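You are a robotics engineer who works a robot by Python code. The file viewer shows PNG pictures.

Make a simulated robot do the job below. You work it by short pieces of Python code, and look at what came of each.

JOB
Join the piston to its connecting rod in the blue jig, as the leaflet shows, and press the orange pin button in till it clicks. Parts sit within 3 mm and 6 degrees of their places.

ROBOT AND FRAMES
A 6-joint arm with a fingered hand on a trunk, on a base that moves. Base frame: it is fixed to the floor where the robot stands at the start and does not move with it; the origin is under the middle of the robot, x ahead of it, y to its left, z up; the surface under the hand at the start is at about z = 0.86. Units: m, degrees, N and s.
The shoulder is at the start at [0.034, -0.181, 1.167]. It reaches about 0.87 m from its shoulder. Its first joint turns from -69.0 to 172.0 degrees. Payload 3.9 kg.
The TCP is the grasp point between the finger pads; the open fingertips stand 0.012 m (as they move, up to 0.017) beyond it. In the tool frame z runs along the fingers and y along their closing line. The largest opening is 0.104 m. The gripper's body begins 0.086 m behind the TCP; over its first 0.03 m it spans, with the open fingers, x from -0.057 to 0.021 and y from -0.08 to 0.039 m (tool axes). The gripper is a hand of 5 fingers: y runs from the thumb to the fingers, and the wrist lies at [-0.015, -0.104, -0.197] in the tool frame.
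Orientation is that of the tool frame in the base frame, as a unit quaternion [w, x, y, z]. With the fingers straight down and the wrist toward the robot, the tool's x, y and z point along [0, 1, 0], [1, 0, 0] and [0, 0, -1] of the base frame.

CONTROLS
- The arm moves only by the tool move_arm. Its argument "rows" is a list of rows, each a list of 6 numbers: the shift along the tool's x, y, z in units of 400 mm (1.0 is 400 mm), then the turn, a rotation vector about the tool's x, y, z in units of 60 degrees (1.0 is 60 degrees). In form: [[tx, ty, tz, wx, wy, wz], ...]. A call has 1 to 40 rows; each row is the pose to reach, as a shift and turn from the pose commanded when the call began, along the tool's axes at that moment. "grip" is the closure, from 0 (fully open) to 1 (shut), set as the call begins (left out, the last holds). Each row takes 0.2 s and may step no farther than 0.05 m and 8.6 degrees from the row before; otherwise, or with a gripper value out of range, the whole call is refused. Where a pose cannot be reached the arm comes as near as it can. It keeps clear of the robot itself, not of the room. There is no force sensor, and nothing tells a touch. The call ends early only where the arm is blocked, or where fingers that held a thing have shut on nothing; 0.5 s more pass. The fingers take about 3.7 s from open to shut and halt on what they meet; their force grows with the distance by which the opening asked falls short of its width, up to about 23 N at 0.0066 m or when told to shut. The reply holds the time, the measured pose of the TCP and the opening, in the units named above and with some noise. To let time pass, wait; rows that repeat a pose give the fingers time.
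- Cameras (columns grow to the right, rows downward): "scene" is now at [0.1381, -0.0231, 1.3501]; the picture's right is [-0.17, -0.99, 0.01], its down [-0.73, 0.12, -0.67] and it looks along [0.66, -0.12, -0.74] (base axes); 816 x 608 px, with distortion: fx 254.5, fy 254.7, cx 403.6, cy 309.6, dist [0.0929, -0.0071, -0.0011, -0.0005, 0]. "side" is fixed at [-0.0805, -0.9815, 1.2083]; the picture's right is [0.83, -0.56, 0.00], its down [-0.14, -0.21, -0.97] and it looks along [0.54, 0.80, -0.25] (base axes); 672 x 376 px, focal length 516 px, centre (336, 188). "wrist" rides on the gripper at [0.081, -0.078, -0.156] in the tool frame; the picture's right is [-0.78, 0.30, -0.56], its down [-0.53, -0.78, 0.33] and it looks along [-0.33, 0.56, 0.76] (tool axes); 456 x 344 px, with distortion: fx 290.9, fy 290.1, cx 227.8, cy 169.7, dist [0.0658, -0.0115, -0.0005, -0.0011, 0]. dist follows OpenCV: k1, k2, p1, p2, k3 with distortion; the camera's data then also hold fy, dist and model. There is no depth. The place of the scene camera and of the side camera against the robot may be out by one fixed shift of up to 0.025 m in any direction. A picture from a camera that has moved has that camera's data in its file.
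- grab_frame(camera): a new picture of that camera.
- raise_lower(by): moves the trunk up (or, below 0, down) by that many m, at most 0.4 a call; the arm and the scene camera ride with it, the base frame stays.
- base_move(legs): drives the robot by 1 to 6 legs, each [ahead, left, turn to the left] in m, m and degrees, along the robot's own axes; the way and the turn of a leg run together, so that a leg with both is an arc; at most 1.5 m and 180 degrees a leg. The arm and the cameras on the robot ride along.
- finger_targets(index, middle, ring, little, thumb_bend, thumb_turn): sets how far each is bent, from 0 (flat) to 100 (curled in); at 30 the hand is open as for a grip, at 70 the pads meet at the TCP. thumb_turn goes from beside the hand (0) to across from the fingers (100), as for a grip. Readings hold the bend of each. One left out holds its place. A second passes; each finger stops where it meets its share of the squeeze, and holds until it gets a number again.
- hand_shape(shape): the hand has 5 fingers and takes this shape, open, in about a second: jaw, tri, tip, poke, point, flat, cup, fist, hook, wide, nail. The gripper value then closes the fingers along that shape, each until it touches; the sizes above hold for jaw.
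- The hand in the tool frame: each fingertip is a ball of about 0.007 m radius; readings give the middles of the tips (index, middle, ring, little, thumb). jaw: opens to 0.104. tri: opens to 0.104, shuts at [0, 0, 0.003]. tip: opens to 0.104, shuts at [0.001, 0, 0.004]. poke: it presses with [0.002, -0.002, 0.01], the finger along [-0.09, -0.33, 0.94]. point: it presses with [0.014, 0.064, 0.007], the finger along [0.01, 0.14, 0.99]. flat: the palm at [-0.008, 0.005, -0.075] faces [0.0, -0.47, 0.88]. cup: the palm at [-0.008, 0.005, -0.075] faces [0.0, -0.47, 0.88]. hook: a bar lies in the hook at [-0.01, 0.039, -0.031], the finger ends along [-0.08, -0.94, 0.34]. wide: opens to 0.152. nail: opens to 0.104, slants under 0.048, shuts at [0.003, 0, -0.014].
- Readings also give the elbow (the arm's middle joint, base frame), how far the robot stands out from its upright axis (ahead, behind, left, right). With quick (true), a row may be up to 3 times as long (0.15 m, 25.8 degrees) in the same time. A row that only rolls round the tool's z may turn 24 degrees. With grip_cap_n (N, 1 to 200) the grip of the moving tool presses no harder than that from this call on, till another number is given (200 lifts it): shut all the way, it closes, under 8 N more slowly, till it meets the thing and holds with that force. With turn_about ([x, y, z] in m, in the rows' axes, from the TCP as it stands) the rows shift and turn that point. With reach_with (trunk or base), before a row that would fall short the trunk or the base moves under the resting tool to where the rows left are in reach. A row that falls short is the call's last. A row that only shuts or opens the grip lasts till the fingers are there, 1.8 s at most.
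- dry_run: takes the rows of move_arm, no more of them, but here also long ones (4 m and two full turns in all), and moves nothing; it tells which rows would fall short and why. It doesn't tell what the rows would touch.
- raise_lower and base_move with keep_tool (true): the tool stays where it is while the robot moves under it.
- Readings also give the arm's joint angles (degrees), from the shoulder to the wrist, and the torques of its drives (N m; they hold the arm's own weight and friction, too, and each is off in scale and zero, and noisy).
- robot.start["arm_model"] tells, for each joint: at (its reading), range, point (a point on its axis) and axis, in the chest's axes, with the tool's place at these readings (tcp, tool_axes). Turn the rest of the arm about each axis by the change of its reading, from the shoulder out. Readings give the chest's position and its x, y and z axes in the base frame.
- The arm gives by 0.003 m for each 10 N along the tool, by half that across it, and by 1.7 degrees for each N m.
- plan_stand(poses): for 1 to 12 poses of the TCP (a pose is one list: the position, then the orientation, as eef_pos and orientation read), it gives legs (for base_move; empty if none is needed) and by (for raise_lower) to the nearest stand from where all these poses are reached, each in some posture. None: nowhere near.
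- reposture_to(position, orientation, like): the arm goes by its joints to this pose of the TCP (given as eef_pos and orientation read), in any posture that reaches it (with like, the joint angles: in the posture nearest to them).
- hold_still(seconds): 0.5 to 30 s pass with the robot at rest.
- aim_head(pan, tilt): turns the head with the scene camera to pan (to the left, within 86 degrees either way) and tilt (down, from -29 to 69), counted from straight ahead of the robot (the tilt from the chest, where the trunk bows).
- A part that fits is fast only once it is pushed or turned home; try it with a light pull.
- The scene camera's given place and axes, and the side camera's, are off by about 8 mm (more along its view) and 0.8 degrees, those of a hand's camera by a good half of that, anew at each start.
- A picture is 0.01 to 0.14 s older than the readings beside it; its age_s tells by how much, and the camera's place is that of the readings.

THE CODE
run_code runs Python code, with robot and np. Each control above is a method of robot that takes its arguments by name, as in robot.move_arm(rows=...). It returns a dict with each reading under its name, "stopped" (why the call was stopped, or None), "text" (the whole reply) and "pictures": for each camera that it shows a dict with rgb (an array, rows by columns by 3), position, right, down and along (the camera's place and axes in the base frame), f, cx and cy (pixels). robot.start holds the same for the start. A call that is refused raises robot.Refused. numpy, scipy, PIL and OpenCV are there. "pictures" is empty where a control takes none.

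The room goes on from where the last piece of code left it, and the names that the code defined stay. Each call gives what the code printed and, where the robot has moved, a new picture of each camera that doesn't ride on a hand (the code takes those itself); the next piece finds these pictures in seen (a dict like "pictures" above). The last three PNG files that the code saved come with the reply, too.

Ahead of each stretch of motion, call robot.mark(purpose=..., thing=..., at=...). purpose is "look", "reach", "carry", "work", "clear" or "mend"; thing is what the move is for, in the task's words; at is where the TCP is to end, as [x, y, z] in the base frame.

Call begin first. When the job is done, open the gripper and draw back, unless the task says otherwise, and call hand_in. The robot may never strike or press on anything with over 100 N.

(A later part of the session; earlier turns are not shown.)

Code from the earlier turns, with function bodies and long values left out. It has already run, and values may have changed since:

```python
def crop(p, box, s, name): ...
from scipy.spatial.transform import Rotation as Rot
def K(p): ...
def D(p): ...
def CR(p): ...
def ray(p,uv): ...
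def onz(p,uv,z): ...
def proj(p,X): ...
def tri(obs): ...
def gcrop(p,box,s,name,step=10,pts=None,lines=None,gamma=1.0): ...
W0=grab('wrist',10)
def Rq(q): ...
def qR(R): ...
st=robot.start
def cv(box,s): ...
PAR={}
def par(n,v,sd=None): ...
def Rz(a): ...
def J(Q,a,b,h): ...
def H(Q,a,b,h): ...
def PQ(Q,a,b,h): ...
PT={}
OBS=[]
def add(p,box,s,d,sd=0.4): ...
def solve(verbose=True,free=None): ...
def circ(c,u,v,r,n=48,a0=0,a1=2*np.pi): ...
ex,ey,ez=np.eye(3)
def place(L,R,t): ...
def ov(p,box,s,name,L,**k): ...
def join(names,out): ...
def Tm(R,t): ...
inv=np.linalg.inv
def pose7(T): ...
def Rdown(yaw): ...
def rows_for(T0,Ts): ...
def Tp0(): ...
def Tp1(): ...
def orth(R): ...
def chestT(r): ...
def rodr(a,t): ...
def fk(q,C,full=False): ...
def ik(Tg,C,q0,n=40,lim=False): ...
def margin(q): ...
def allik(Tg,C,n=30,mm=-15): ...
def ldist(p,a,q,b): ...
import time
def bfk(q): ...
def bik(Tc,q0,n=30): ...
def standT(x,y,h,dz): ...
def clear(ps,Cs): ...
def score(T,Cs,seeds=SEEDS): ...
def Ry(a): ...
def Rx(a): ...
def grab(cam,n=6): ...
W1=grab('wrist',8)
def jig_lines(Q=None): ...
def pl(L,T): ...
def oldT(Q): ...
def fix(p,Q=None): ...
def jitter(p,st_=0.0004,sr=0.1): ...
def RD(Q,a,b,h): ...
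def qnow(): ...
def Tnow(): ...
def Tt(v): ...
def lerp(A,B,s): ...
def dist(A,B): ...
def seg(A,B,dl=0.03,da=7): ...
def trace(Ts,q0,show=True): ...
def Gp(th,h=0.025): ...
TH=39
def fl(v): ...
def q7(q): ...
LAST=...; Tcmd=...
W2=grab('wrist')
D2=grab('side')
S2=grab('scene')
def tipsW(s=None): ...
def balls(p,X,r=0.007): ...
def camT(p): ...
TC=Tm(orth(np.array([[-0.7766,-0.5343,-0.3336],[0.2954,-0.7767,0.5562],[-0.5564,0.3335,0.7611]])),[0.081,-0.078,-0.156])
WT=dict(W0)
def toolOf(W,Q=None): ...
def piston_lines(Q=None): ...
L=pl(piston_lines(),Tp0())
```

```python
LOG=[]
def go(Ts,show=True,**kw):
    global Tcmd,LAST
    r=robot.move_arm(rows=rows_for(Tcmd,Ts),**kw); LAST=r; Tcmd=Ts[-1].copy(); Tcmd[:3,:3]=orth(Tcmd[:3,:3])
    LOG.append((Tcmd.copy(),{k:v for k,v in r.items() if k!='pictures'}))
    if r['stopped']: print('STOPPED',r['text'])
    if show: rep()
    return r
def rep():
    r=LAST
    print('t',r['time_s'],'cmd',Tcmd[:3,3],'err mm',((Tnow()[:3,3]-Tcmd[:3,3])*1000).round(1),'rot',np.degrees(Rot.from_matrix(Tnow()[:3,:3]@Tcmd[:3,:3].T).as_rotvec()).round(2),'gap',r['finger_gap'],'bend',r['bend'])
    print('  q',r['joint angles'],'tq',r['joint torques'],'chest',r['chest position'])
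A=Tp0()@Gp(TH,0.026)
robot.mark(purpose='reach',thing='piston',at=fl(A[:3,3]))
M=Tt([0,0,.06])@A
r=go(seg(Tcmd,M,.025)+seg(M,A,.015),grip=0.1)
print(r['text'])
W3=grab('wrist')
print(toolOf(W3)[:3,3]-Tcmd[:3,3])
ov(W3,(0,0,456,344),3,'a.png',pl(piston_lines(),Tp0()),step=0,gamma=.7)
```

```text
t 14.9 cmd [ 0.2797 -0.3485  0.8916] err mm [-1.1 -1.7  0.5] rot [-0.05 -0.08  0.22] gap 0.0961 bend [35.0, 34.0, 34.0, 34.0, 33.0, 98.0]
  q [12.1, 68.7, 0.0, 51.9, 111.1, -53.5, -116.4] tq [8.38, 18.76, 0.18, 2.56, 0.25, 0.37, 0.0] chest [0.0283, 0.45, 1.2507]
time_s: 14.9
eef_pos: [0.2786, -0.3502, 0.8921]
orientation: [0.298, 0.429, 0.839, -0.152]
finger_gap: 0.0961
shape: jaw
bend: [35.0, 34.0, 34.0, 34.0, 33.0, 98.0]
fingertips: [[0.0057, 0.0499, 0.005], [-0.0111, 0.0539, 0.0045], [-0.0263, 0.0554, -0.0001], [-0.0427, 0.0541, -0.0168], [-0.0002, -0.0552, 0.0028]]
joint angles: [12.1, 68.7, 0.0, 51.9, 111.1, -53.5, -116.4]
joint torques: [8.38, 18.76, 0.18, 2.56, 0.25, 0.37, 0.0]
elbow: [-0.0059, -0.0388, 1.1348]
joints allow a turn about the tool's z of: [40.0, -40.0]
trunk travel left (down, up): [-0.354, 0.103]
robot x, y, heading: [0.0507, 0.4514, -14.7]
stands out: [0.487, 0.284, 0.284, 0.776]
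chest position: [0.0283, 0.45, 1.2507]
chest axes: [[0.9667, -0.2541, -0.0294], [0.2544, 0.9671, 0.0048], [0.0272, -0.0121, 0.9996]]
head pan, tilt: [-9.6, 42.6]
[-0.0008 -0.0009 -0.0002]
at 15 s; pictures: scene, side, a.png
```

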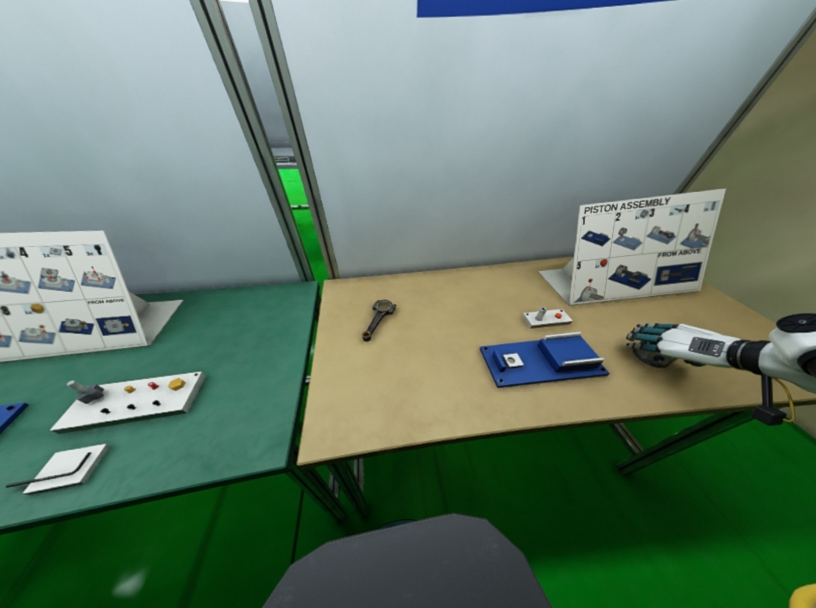

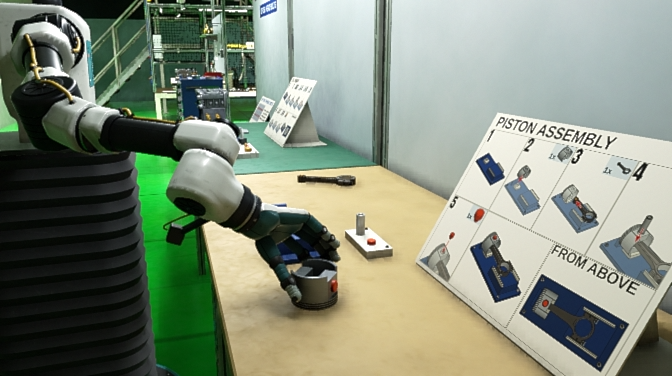

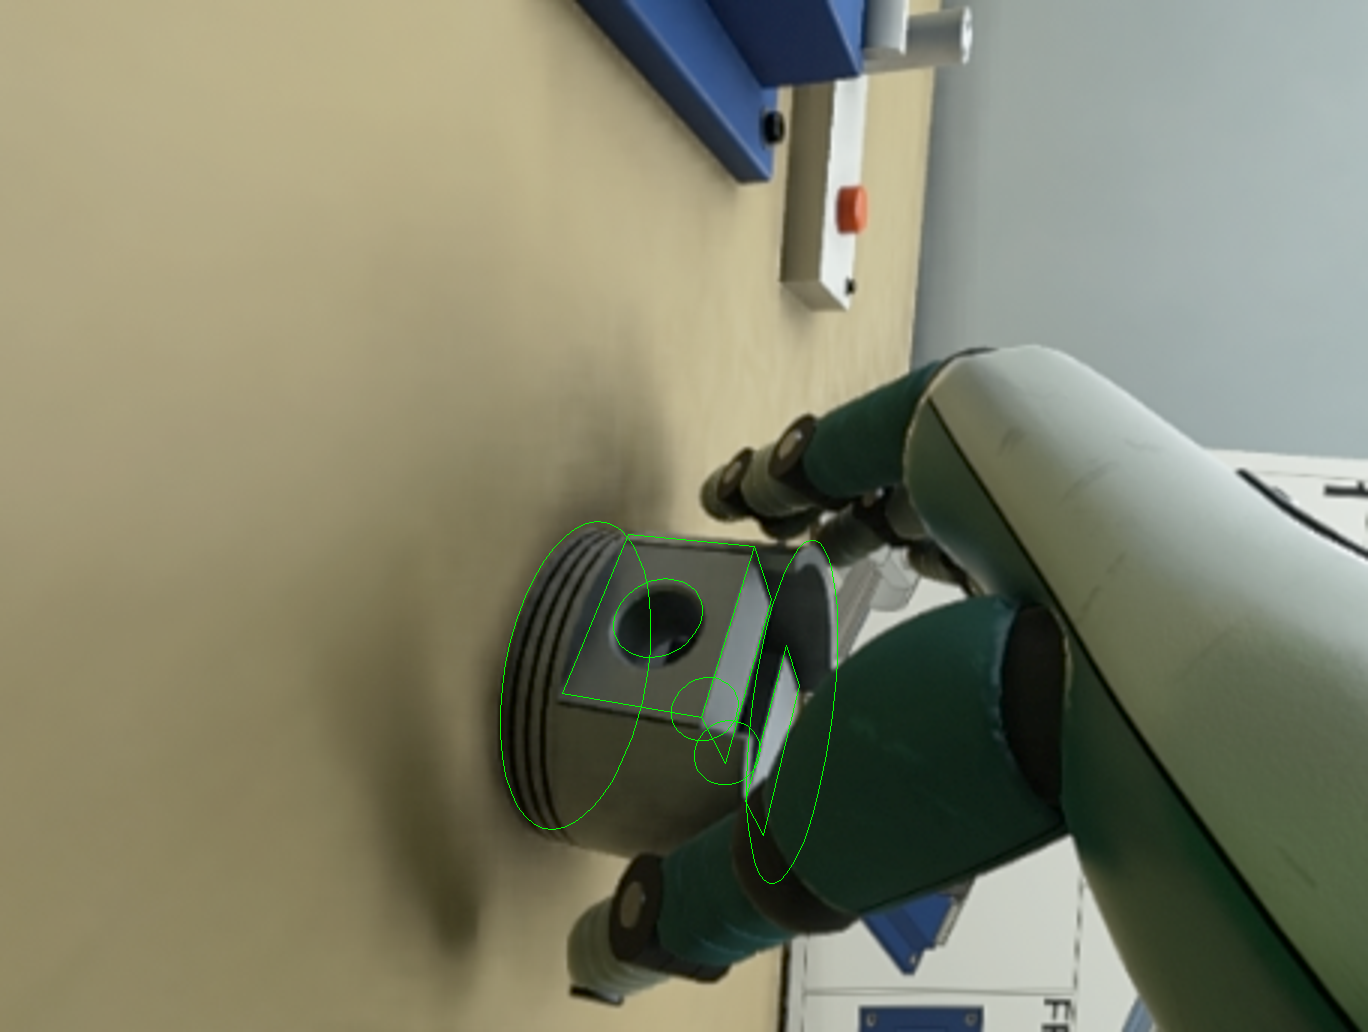

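```python
r=go([Tcmd],grip=1.0)
print(r['text'])
W4=grab('wrist'); D4=grab('side')
ov(W4,(140,130,330,344),6,'a.png',pl(piston_lines(),Tp0()),step=0,gamma=.6)
gcrop(D4,(250,200,360,320),9,'b.png',gamma=.6)
gcrop(W3,(155,160,295,300),9,'c.png',gamma=.55)
```

```text
t 18.2 cmd [ 0.2797 -0.3485  0.8916] err mm [-0.7 -0.1  0.3] rot [-0.28  0.03  0.25] gap 0.065 bend [47.0, 46.0, 47.0, 50.0, 45.0, 99.0]
  q [11.9, 68.7, 0.0, 52.2, 111.0, -53.3, -116.1] tq [8.17, 17.85, 0.02, 3.16, 0.27, 0.37, 0.12] chest [0.0284, 0.4499, 1.2507]
time_s: 18.2
eef_pos: [0.279, -0.3486, 0.8919]
orientation: [0.298, 0.428, 0.839, -0.154]
finger_gap: 0.065
shape: jaw
bend: [47.0, 46.0, 47.0, 50.0, 45.0, 99.0]
fingertips: [[0.0061, 0.0368, 0.0041], [-0.0109, 0.0385, 0.0035], [-0.0286, 0.0372, -0.0001], [-0.0425, 0.035, -0.0117], [0.0018, -0.0418, 0.0028]]
joint angles: [11.9, 68.7, 0.0, 52.2, 111.0, -53.3, -116.1]
joint torques: [8.17, 17.85, 0.02, 3.16, 0.27, 0.37, 0.12]
elbow: [-0.0059, -0.0388, 1.1348]
joints allow a turn about the tool's z of: [40.0, -40.0]
trunk travel left (down, up): [-0.354, 0.103]
robot x, y, heading: [0.0507, 0.4514, -14.7]
stands out: [0.478, 0.284, 0.284, 0.776]
chest position: [0.0284, 0.4499, 1.2507]
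chest axes: [[0.9667, -0.2542, -0.0295], [0.2545, 0.9671, 0.0048], [0.0273, -0.0122, 0.9996]]
head pan, tilt: [-9.6, 42.6]
at 18 s; pictures: scene, side, a.png, b.png, c.png
```

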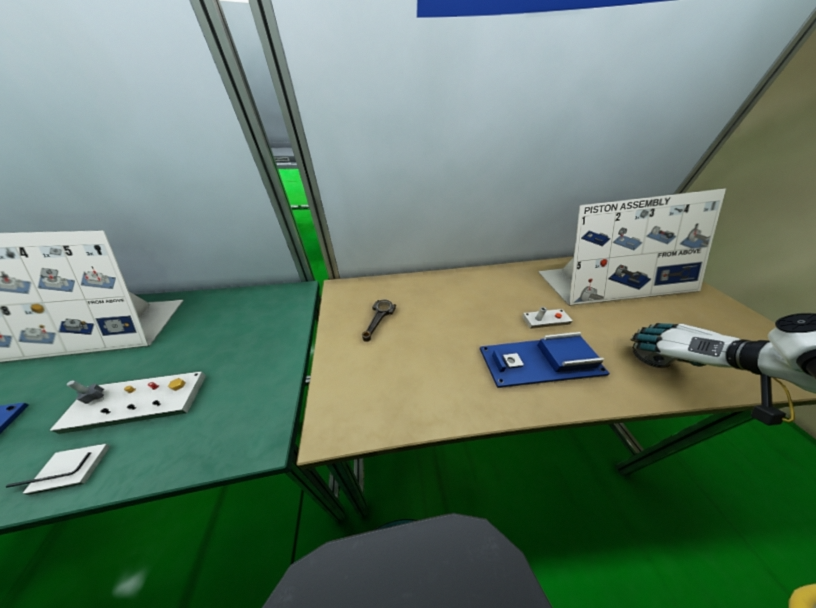

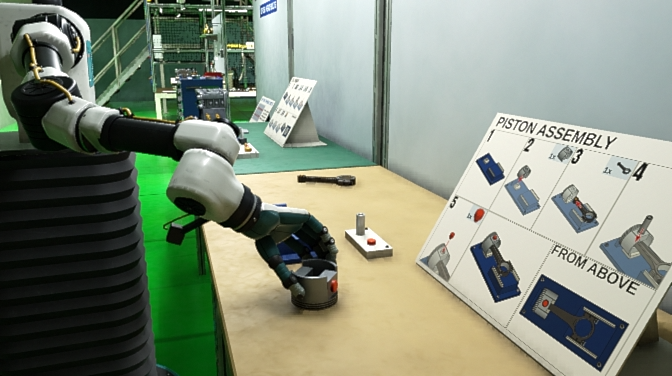

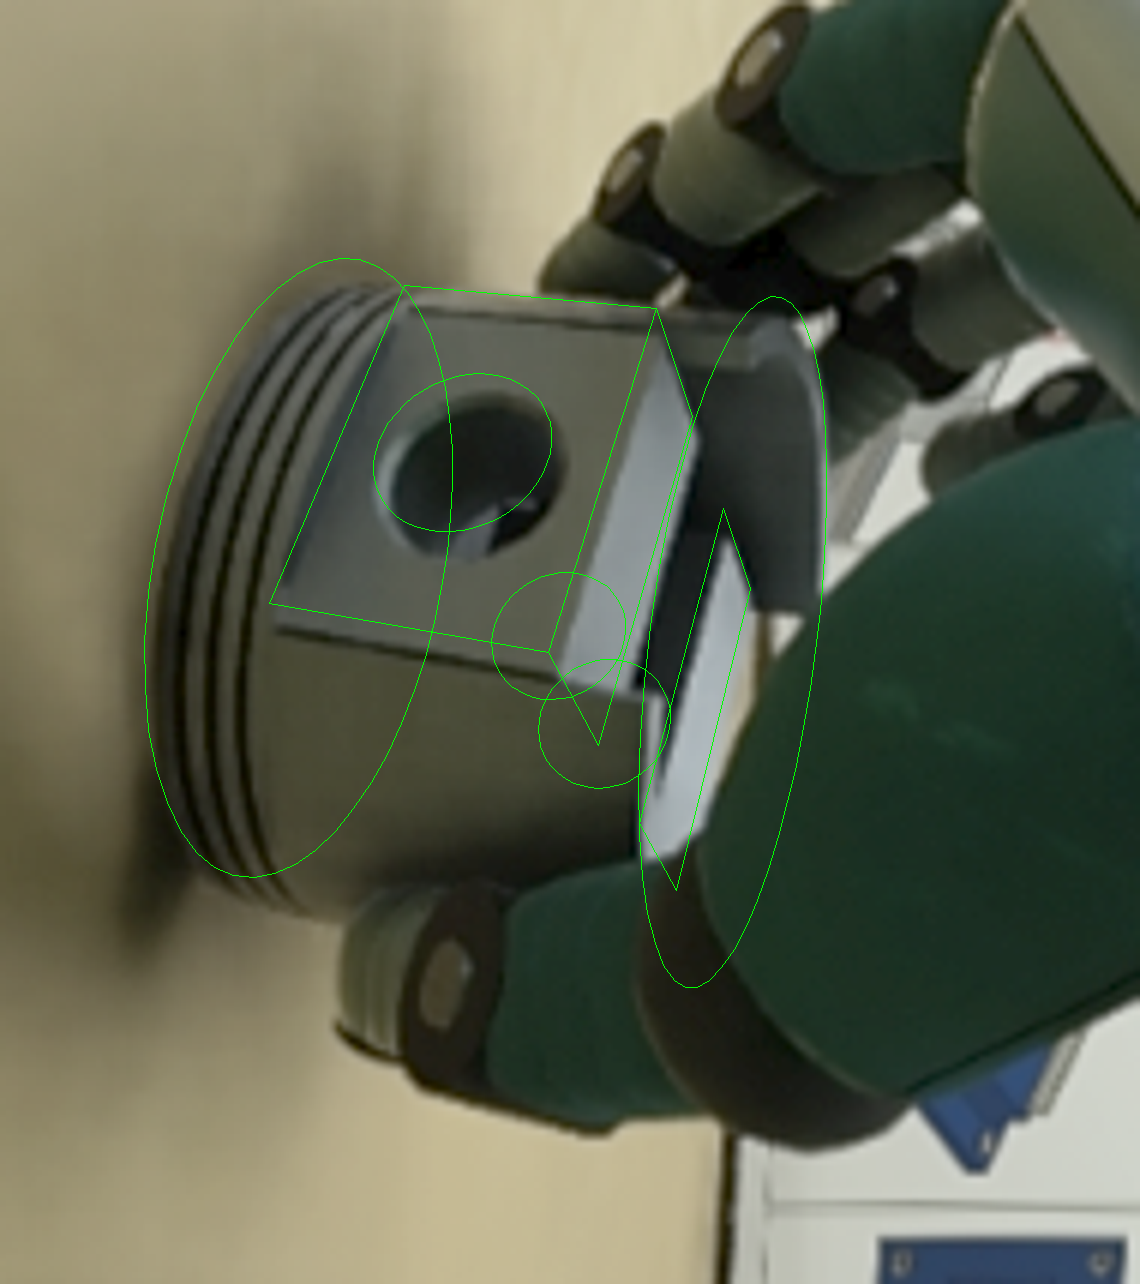

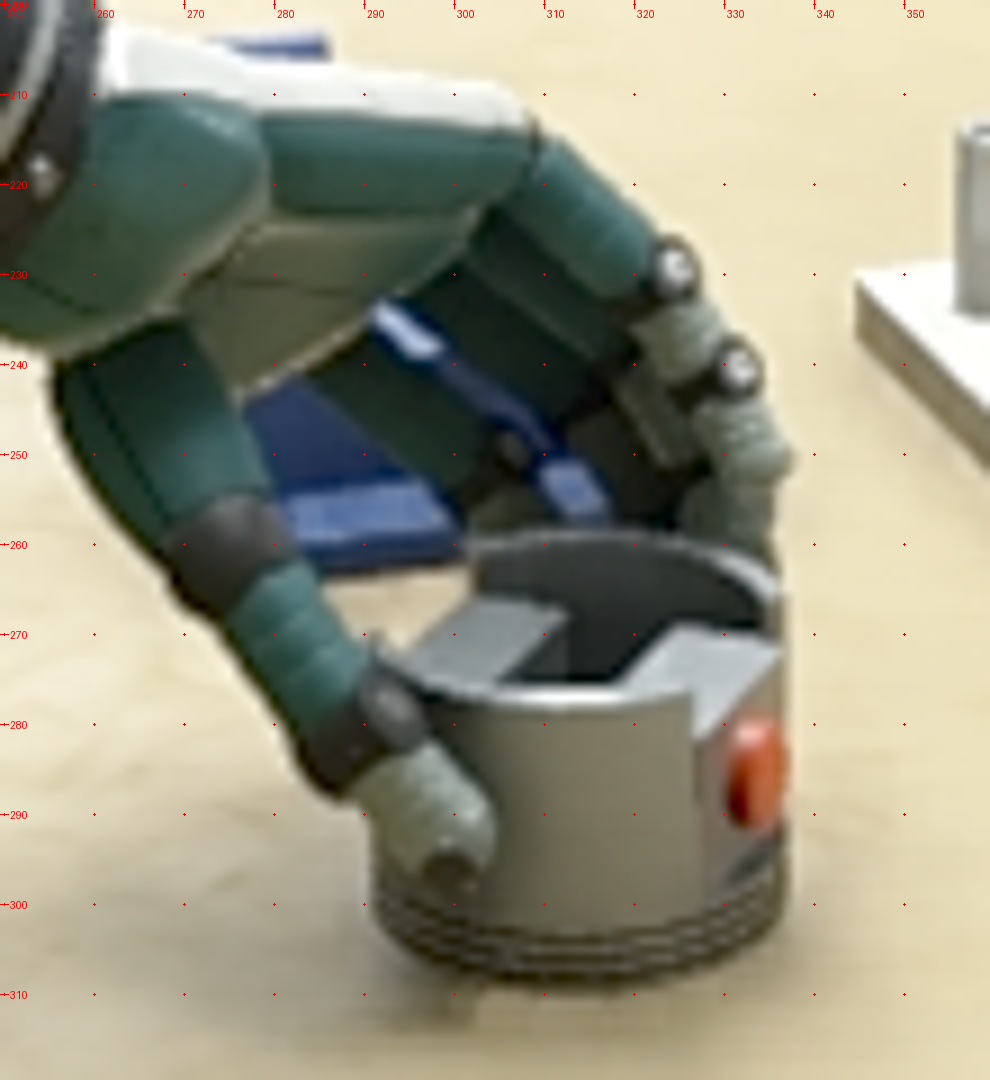

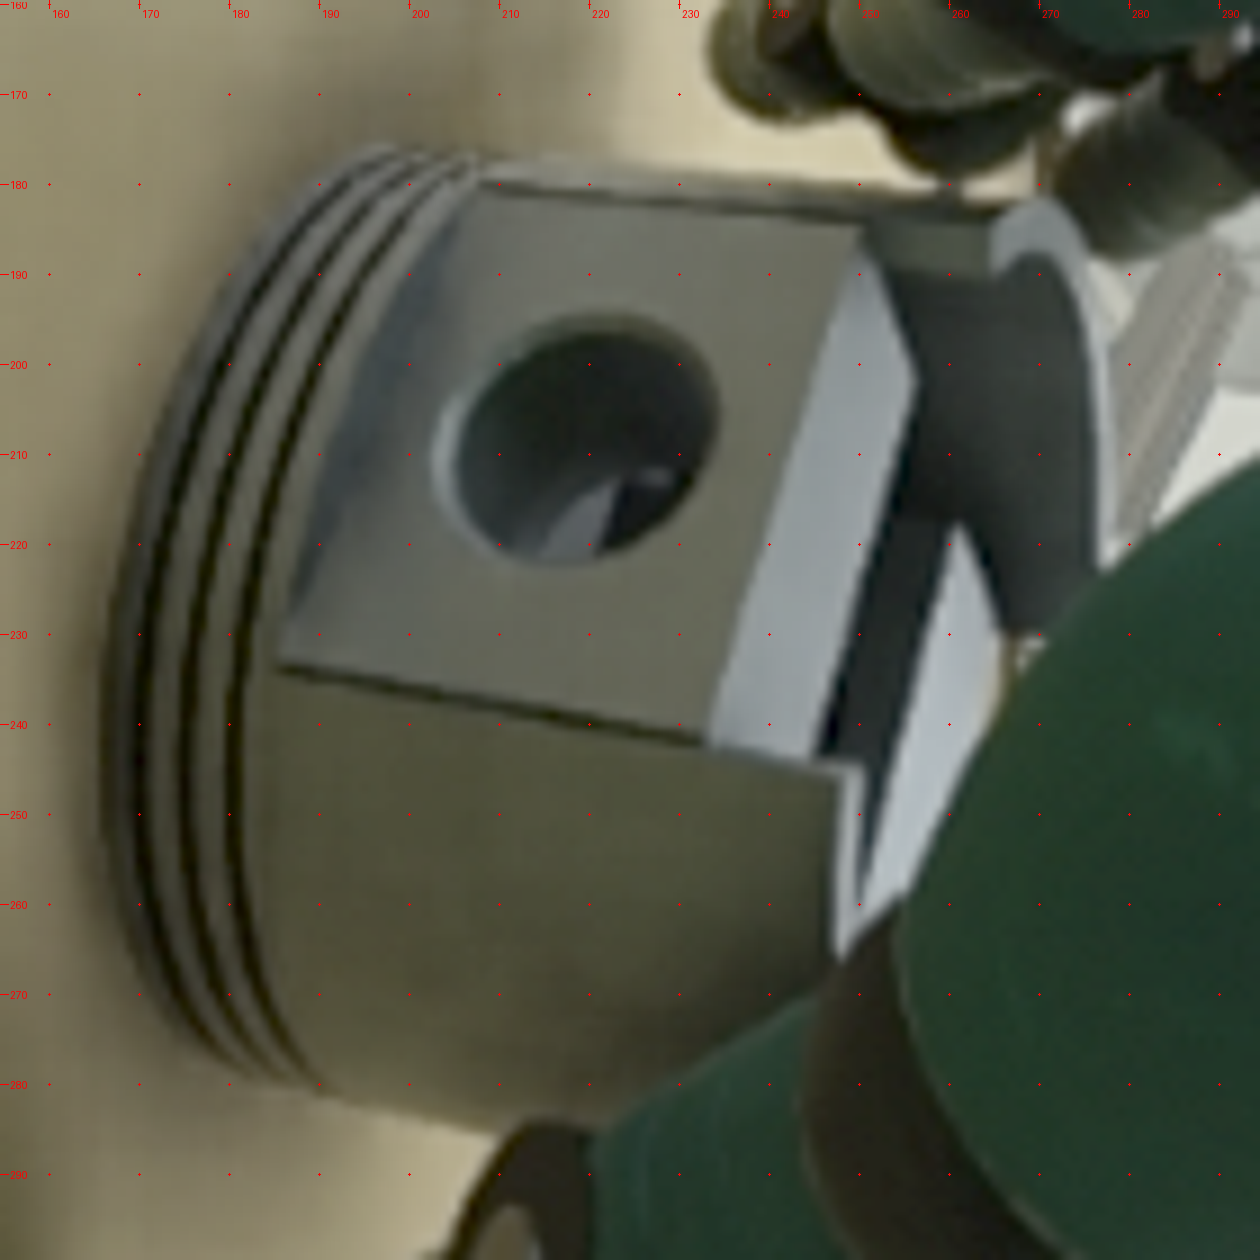

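```python
def path(wps,dl=0.03,da=7,rad=0.03,ease=True,start=None):
    P_=[Tcmd if start is None else start]+list(wps); dense=[P_[0]]; cur=P_[0]
    for i in range(1,len(P_)):
        if i<len(P_)-1:
            d0=dist(P_[i-1],P_[i])[0]; d1=dist(P_[i],P_[i+1])[0]
            a=lerp(P_[i],P_[i-1],min(.5,rad/max(d0,1e-6))); b=lerp(P_[i],P_[i+1],min(.5,rad/max(d1,1e-6)))
            dense+=[lerp(cur,a,s) for s in np.linspace(0,1,21)[1:]]
            dense+=[lerp(lerp(a,P_[i],s),lerp(P_[i],b,s),s) for s in np.linspace(0,1,21)[1:]]; cur=b
        else: dense+=[lerp(cur,P_[i],s) for s in np.linspace(0,1,21)[1:]]
    c=np.r_[0,np.cumsum([max(d/dl,a/da)+1e-9 for d,a in (dist(dense[i],dense[i+1]) for i in range(len(dense)-1))])]
    n=max(1,int(np.ceil(c[-1])))
    w=np.ones(n)
    if ease and n>=2: w=np.r_[.4,np.ones(n-1),.5,.2]
    s=np.cumsum(w)/w.sum()*c[-1]; out=[]
    for v in s:
        i=min(max(np.searchsorted(c,v)-1,0),len(dense)-2); out.append(lerp(dense[i],dense[i+1],min(1,(v-c[i])/(c[i+1]-c[i]))))
    out[-1]=P_[-1].copy(); return out
def aJ(): return Rz(PAR['jyaw'])[:,0]
def bJ(): return Rz(PAR['jyaw'])[:,1]
A=Tcmd.copy(); B=Tp1()@Gp(TH,0.026)
B1=Tt(aJ()*0.05+ez*0.035)@B
Mid=Tt(aJ()*0.10+ez*0.065-bJ()*.01)@lerp(A,B,1.0); Mid[:3,:3]=lerp(A,B,.9)[:3,:3]
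Ts=path([Tt([0,0,.085])@A,Mid,B1],dl=.028,da=6.5)
qs=trace(Ts,qnow(),False); print(len(Ts),min(margin(q) for q in qs))
robot.mark(purpose='carry',thing='piston',at=fl(B[:3,3]))
r=go(Ts); print(r['fingertips'])
W5=grab('wrist'); D5=grab('side'); S5=grab('scene')
Gin=inv(toolOf(W4))@Tp0()
L=jig_lines()+pl(piston_lines(),toolOf(W5)@Gin)
ov(W5,(0,0,456,344),3,'a.png',L,step=0,gamma=.7)
```

```text
21 38.046661510426304
t 23.6 cmd [ 0.3874 -0.0579  0.9544] err mm [-0.3  1.8 -0.4] rot [-0.01  0.11  0.08] gap 0.0636 bend [47.0, 46.0, 48.0, 50.0, 45.0, 99.0]
  q [0.7, 69.8, 0.0, 89.3, 121.0, -52.2, -0.9] tq [10.46, 15.61, 0.05, 2.57, 0.62, 0.52, -0.02] chest [0.0274, 0.4506, 1.2504]
[[0.0061, 0.0368, 0.0041], [-0.0109, 0.0385, 0.0035], [-0.0272, 0.0373, -0.0001], [-0.0425, 0.035, -0.0117], [0.0018, -0.0418, 0.0028]]
at 24 s; pictures: scene, side, a.png
```

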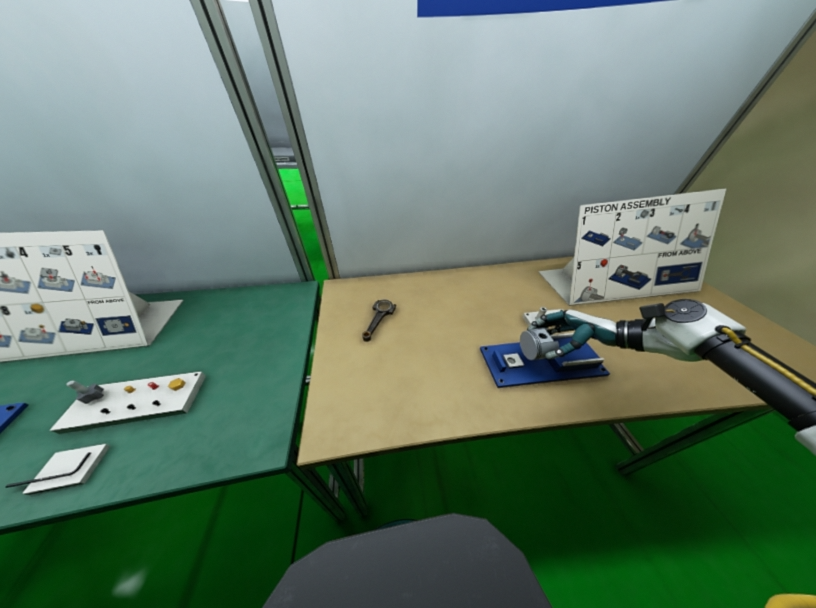

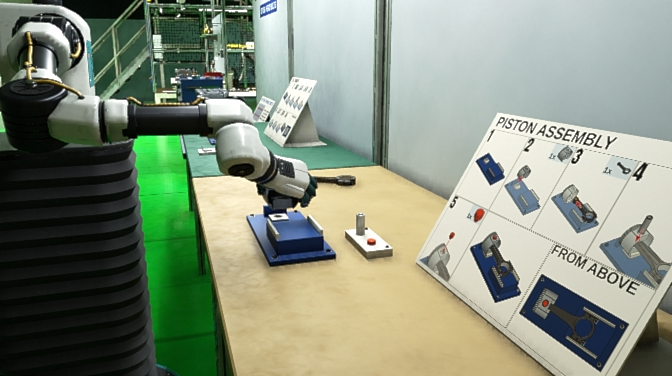

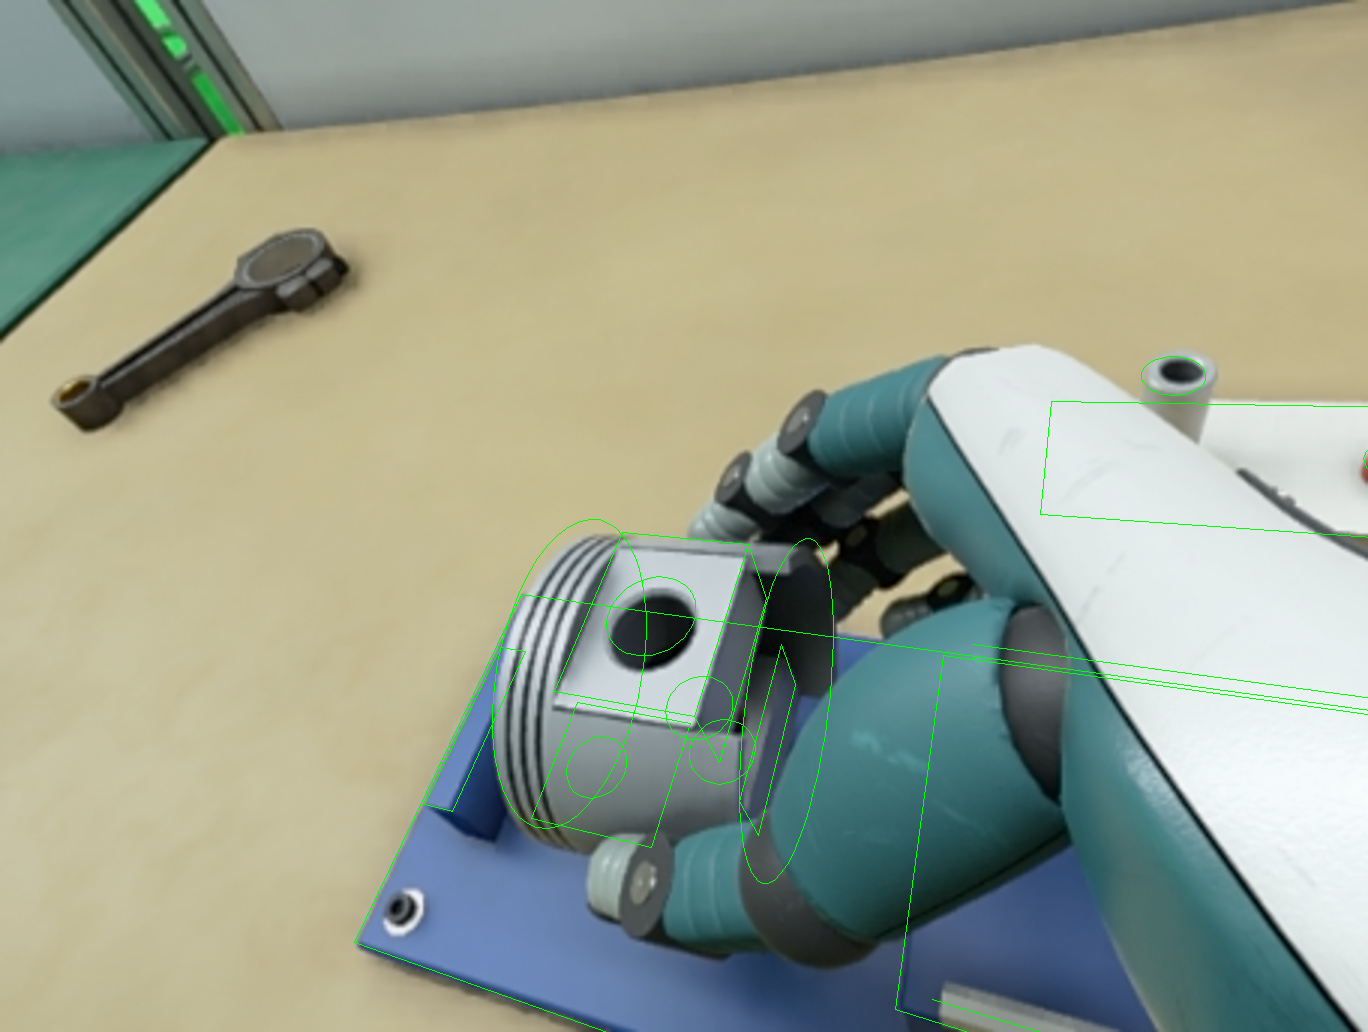

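```python
gcrop(W5,(155,165,295,295),9,'a.png',gamma=.8)
gcrop(W5,(110,200,230,344),9,'b.png',gamma=.8)
gcrop(W5,(280,280,400,344),6,'/tmp/a.jpg',gamma=.8)
gcrop(W5,(370,105,420,160),8,'/tmp/b.jpg',gamma=.8)
gcrop(W5,(10,70,125,150),6,'/tmp/c.jpg',gamma=.7)
join(['/tmp/a.jpg','/tmp/b.jpg','/tmp/c.jpg'],'c.png')
```

```text
at 24 s; pictures: a.png, b.png, c.png
```

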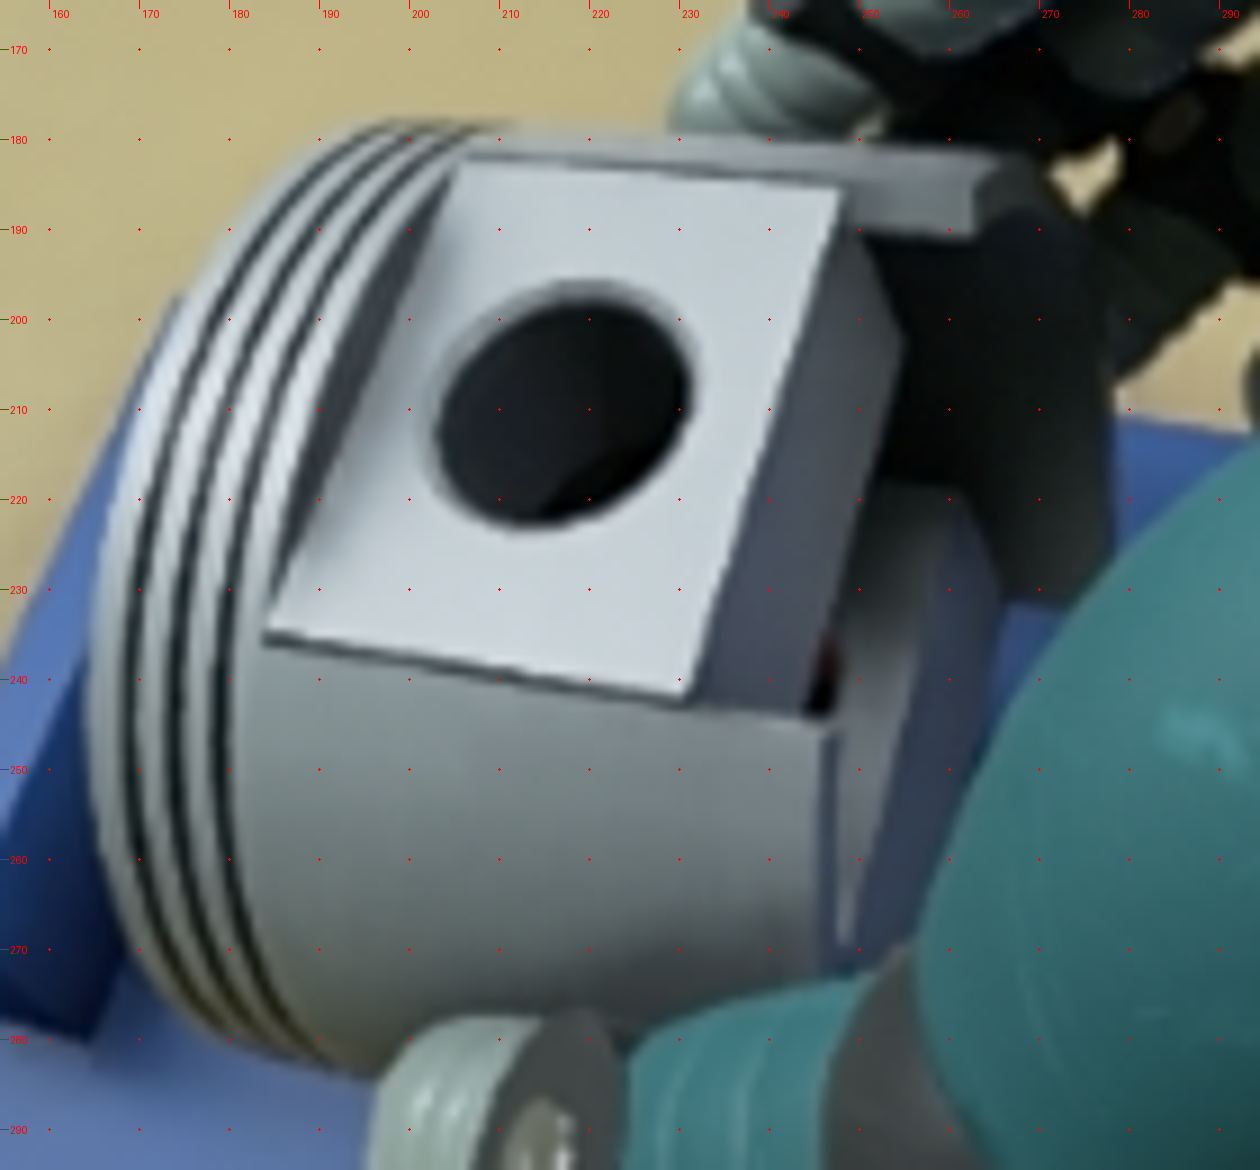

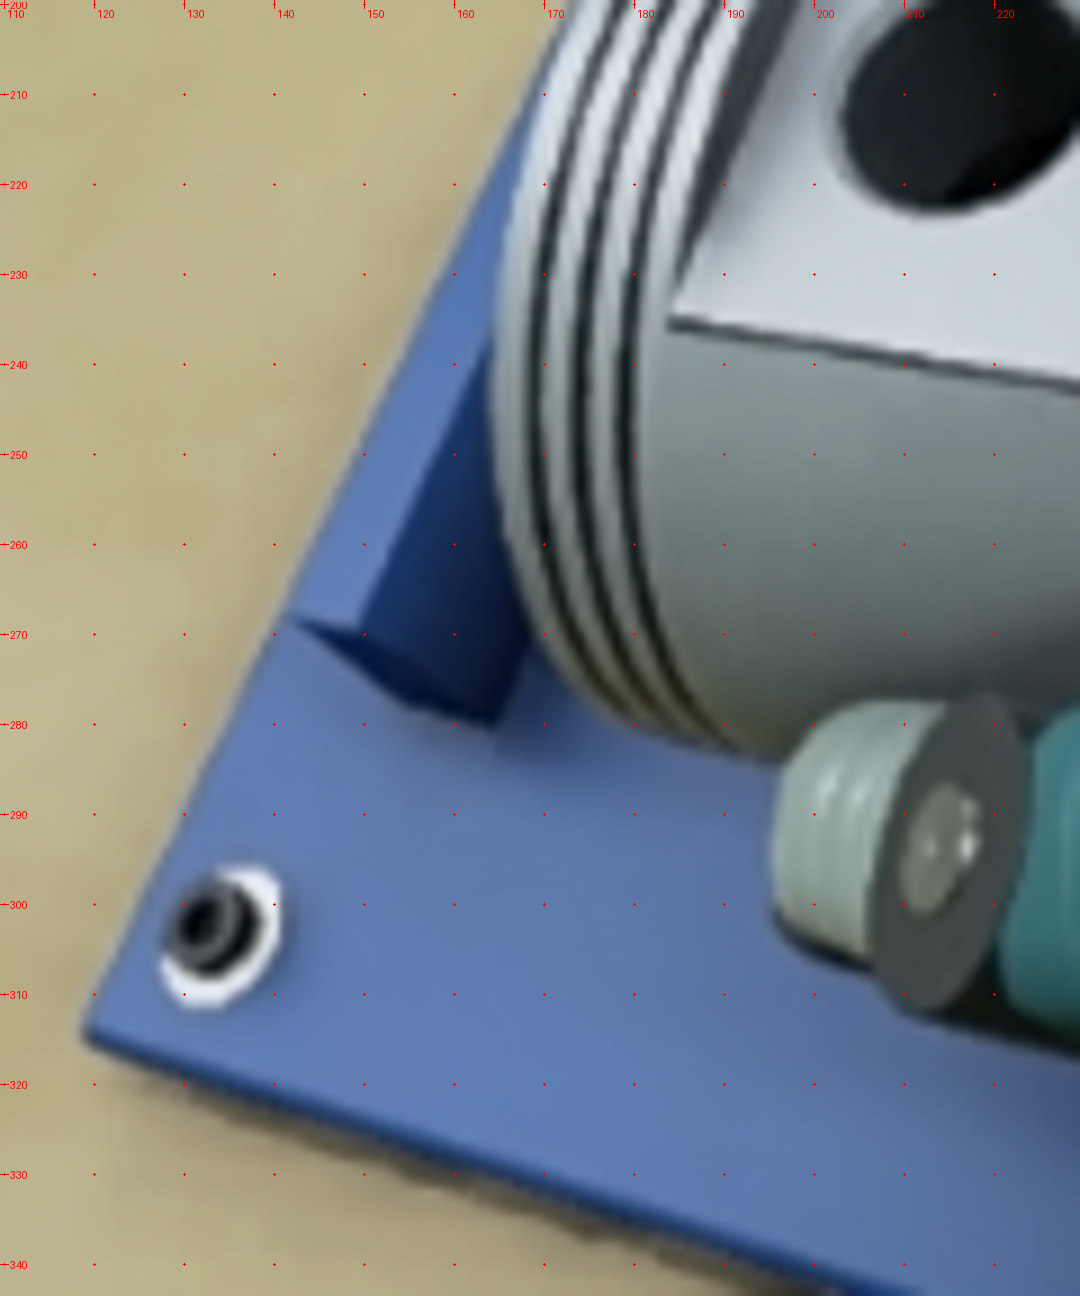

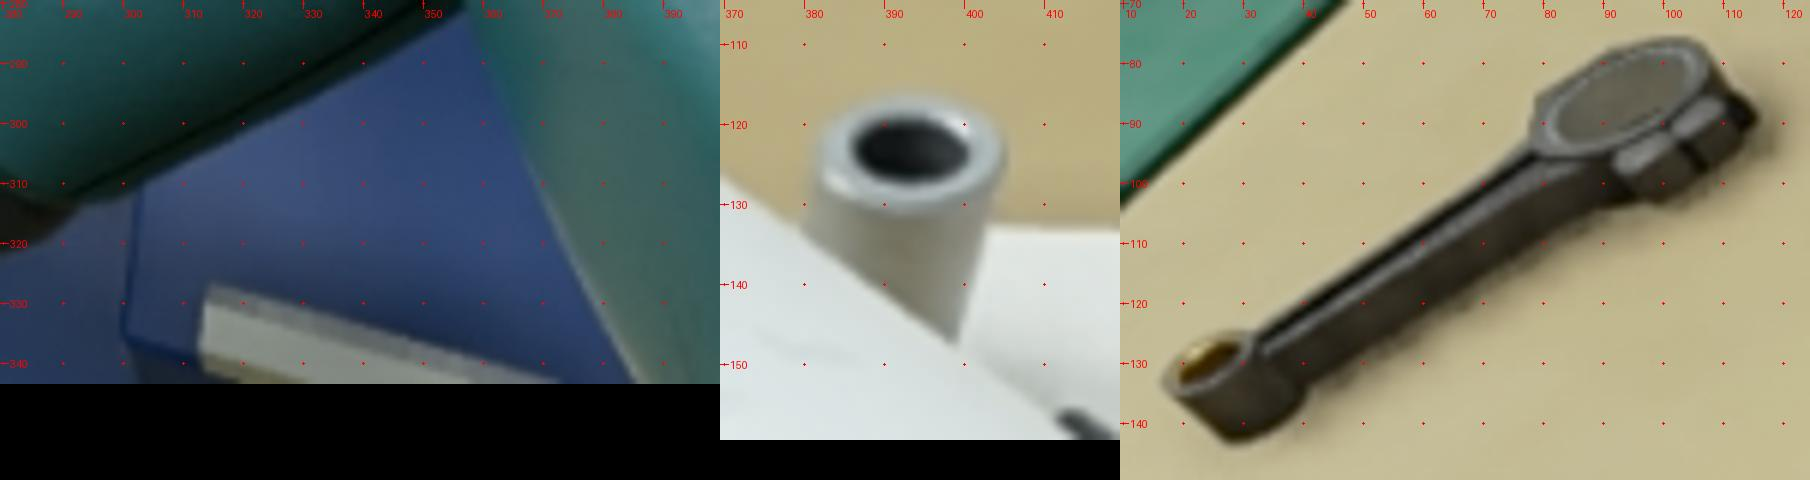

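```python
par('qf2',0.0293); par('qw2',0.02)
PL={}
for sa,na in [(1,'B'),(-1,'O')]:
    for sb,nb in [(1,'L'),(-1,'R')]:
        PL['qo'+na+nb]=lambda Q,sa=sa,sb=sb:[sa*Q['qf'],sb*Q['qw'],Q['qh']]
        PL['qi'+na+nb]=lambda Q,sa=sa,sb=sb:[sa*Q['qg'],sb*Q['qw'],Q['qh']]
        PL['qs'+na+nb]=lambda Q,sa=sa,sb=sb:[sa*Q['qf2'],sb*Q['qw2'],Q['qH']]
        PL['qc'+na+nb]=lambda Q,sa=sa,sb=sb:[sa*Q['qf'],sb*Q['qw'],Q['qc']]
PL['qhole']=lambda Q:[-Q['qf'],0,Q['qp']]; PL['qcrown']=lambda Q:[0,0,0]
for k in PL: PT[k]=lambda Q,k=k:PQ(Q,*PL[k](Q))
def T6(Q,n): return Tm(Rot.from_rotvec([Q[n+'_r'+a] for a in 'xyz']).as_matrix(),[Q[n+'_t'+a] for a in 'xyz'])
def par6(n,st_=0.01,sr=10):
    for a in 'xyz': par(n+'_t'+a,0.,st_); par(n+'_r'+a,0.,np.radians(sr))
G0=inv(Gp(TH,0.026)); par6('g5')
def Gin(Q,n='g5'): return G0@Tt([0,0,.028])@T6(Q,n)@Tt([0,0,-.028])
_tc={}
def held(W,n,Q):
    key=(id(W),n)
    if key not in _tc or _tc[key][0] is not Q or Q is PAR: _tc[key]=(Q,toolOf(W,Q)@Gin(Q,n))
    return _tc[key][1]
for k in PL: PT['5'+k]=lambda Q,k=k:(held(W5,'g5',Q)@np.r_[PL[k](Q),1])[:3]
jitter(W3,0.0015,0.2); jitter(W5,0.0015,0.2); jitter(S5,0.001,0.1)
add(W3,(155,160),9,dict(qoOL=(861,227),qoOR=(708,737),qiOL=(921,382),qiBL=(958,520),qhole=(576,439),qcOR=(279,660),qcOL=(476,193),qsOR=(843,772),qsOL=(1010,203)))
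add(W3,(0,0),3,dict(plateFR=(771,180),platebFR=(740,183),topFR=(862,76),topbFR=(765,87),holdNR=(819,281),holdbNR=(780,281),holdFR=(849,310),pin=(967,34)),0.6)
add(W5,(155,165),9,{'5'+k:v for k,v in dict(qoOL=(841,191),qoOR=(688,696),qiOL=(905,342),qiBL=(953,484),qhole=(558,405),qcOR=(264,629),qcOL=(457,162),qsOR=(821,729),qsOL=(995,158)).items()})
add(W5,(110,200),9,dict(plateNL=(80,1028),boltNL=(203,923),wallNL=(284,616),wallNR=(357,630),wallbNR=(496,727),wallbNL=(418,708)))
add(W5,(280,280),6,dict(topNL=(123,340),railNL=(202,322)),0.6); add(W5,(370,105),8,dict(pin=(911-720,149))); add(W5,(10,70),6,dict(rs=(1209-1120,363),rbig=(1625-1120,96)))
add(S5,(470,295),6.5,dict(boltFL=(105,346),boltNL=(204,554),hole=(271,422)),1.5)
t0=time.time(); solve(); print(time.time()-t0)
def TJ(): return Tm(Rz(PAR['jyaw']),J(PAR,0,0,0))
print(toolOf(W5)[:3,3]-Tcmd[:3,3])
Tp=toolOf(W5)@Gin(PAR)
L=jig_lines()+pl(piston_lines(),Tp)
ov(W5,(110,165,295,344),6,'a.png',L,step=0,gamma=.7)
ov(S5,(475,315,585,392),12,'b.png',L,step=0,gamma=.7)
gcrop(S5,(475,315,585,392),12,'c.png',gamma=.7)
```

```text
scene_tx -7.2±2.0; scene_rx -0.4±2.3; scene_ty -8.7±1.8; scene_ry -13.0±2.0; scene_tz -15.6±1.6; scene_rz 0.4±2.1; side_tx -10.3±2.3; side_rx 5.3±1.5; side_ty -11.1±1.6; side_ry -2.9±2.8; side_tz -2.2±2.7; side_rz -0.6±2.0; wrist_tx -3.6±0.6; wrist_rx -1.1±2.2; wrist_ty -2.2±0.7; wrist_ry 2.0±2.0; wrist_tz -0.6±0.8; wrist_rz 6.0±2.5; z0 861.9±1.1; jx 401.4±1.1; jy -7.3±1.1; jyaw -1844.5±2.6; pa0 -59.3±0.5; pa1 222.7±0.8; pb 60.7±0.2; ph 10.8±0.3; bi 11.0±0.2; bh 14.3±0.4; sa0 -14.3±0.5; sa1 24.5±0.5; sb 18.7±0.2; sh 21.1±0.5; ta0 96.2±0.5; ta1 202.7±0.7; tb 43.1±0.2; th 39.9±0.4; ra0 104.3±0.5; ra1 199.3±0.7; rb 41.2±0.2; rh 50.9±0.5; wa0 -38.8±0.5; wa1 -29.8±0.6; wb 25.9±0.2; wh 38.1±0.6; hx 487.4±1.1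; hy -216.9±1.1; hyaw -1845.4±3.9; ha 61.9±0.2; hb 25.8±0.2; hh 14.8±0.3; hbi 8.1±0.3; pina -30.0±0.3; pinb -4.0±0.6; pinh 56.0±0.5; buta 29.6±0.4; butb -4.3±0.6; buth 23.1±0.6; qx 283.4±1.1; qy -354.9±1.1; qyaw -951.3±4.0; qf 29.4±0.2; qg 9.9±0.2; qw 19.1±0.1; qh 42.2±0.4; ox 1.0±1.1; oy 2.2±1.2; oyaw 2.5±1.3; wr0_tx -0.7±1.1; wr0_rx -0.1±2.2; wr0_ty -1.3±1.2; wr0_ry 2.7±2.3; wr0_tz 0.1±1.0; wr0_rz 1.1±2.1; wr2_tx 0.8±1.2; wr2_rx 0.3±2.2; wr2_ty -1.7±1.4; wr2_ry 1.3±2.3; wr2_tz 0.1±1.2; wr2_rz 0.2±2.0; rx 644.4±2.0; ry 317.0±1.7; ryaw -770.0±7.3; rl 131.3±0.8; rt 18.8±1.0; qp 27.0±0.5; wr3_tx -0.6±0.9; wr3_rx -0.8±2.3; wr3_ty 1.5±1.1; wr3_ry 0.2±2.2; wr3_tz 0.7±0.9; wr3_rz -0.8±2.1; qH 51.7±0.5; qc 12.6±0.5; qf2 30.7±0.3; qw2 20.4±0.2; g5_tx -0.1±1.1; g5_rx -10.6±5.5; g5_ty -1.7±0.7; g5_ry -30.2±7.5; g5_tz 0.5±0.7; g5_rz -17.9±6.9; wr6_tx 0.4±0.9; wr6_rx 1.8±2.6; wr6_ty 0.4±1.1; wr6_ry 0.9±2.5; wr6_tz 0.1±0.9; wr6_rz -1.5±2.5; wr9_tx 0.4±0.9; wr9_rx -0.5±2.7; wr9_ty 0.6±1.0; wr9_ry -0.6±2.4; wr9_tz -1.2±1.0; wr9_rz 1.6±2.3; sc11_tx -0.1±0.9; sc11_rx -0.2±1.6; sc11_ty 0.1±1.0; sc11_ry -0.1±1.5; sc11_tz -0.1±1.0; sc11_rz 0.1±1.7
rms 0.7570019012593515
side None topbFR [0.0598 1.0675]
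scene sc1 topbNL [-0.9782  0.252 ]
wrist wr3 qsBL [ 0.9302 -0.4641]
wrist wr6 qsOL [-1.0135  1.1643]
wrist wr6 topbFR [-1.5158  0.0618]
wrist wr9 5qsOL [-1.889   1.2295]
wrist wr9 wallNR [ 1.0252 -0.043 ]
13.722055912017822
[-0.0003  0.0022 -0.0005]
at 24 s; pictures: a.png, b.png, c.png
```

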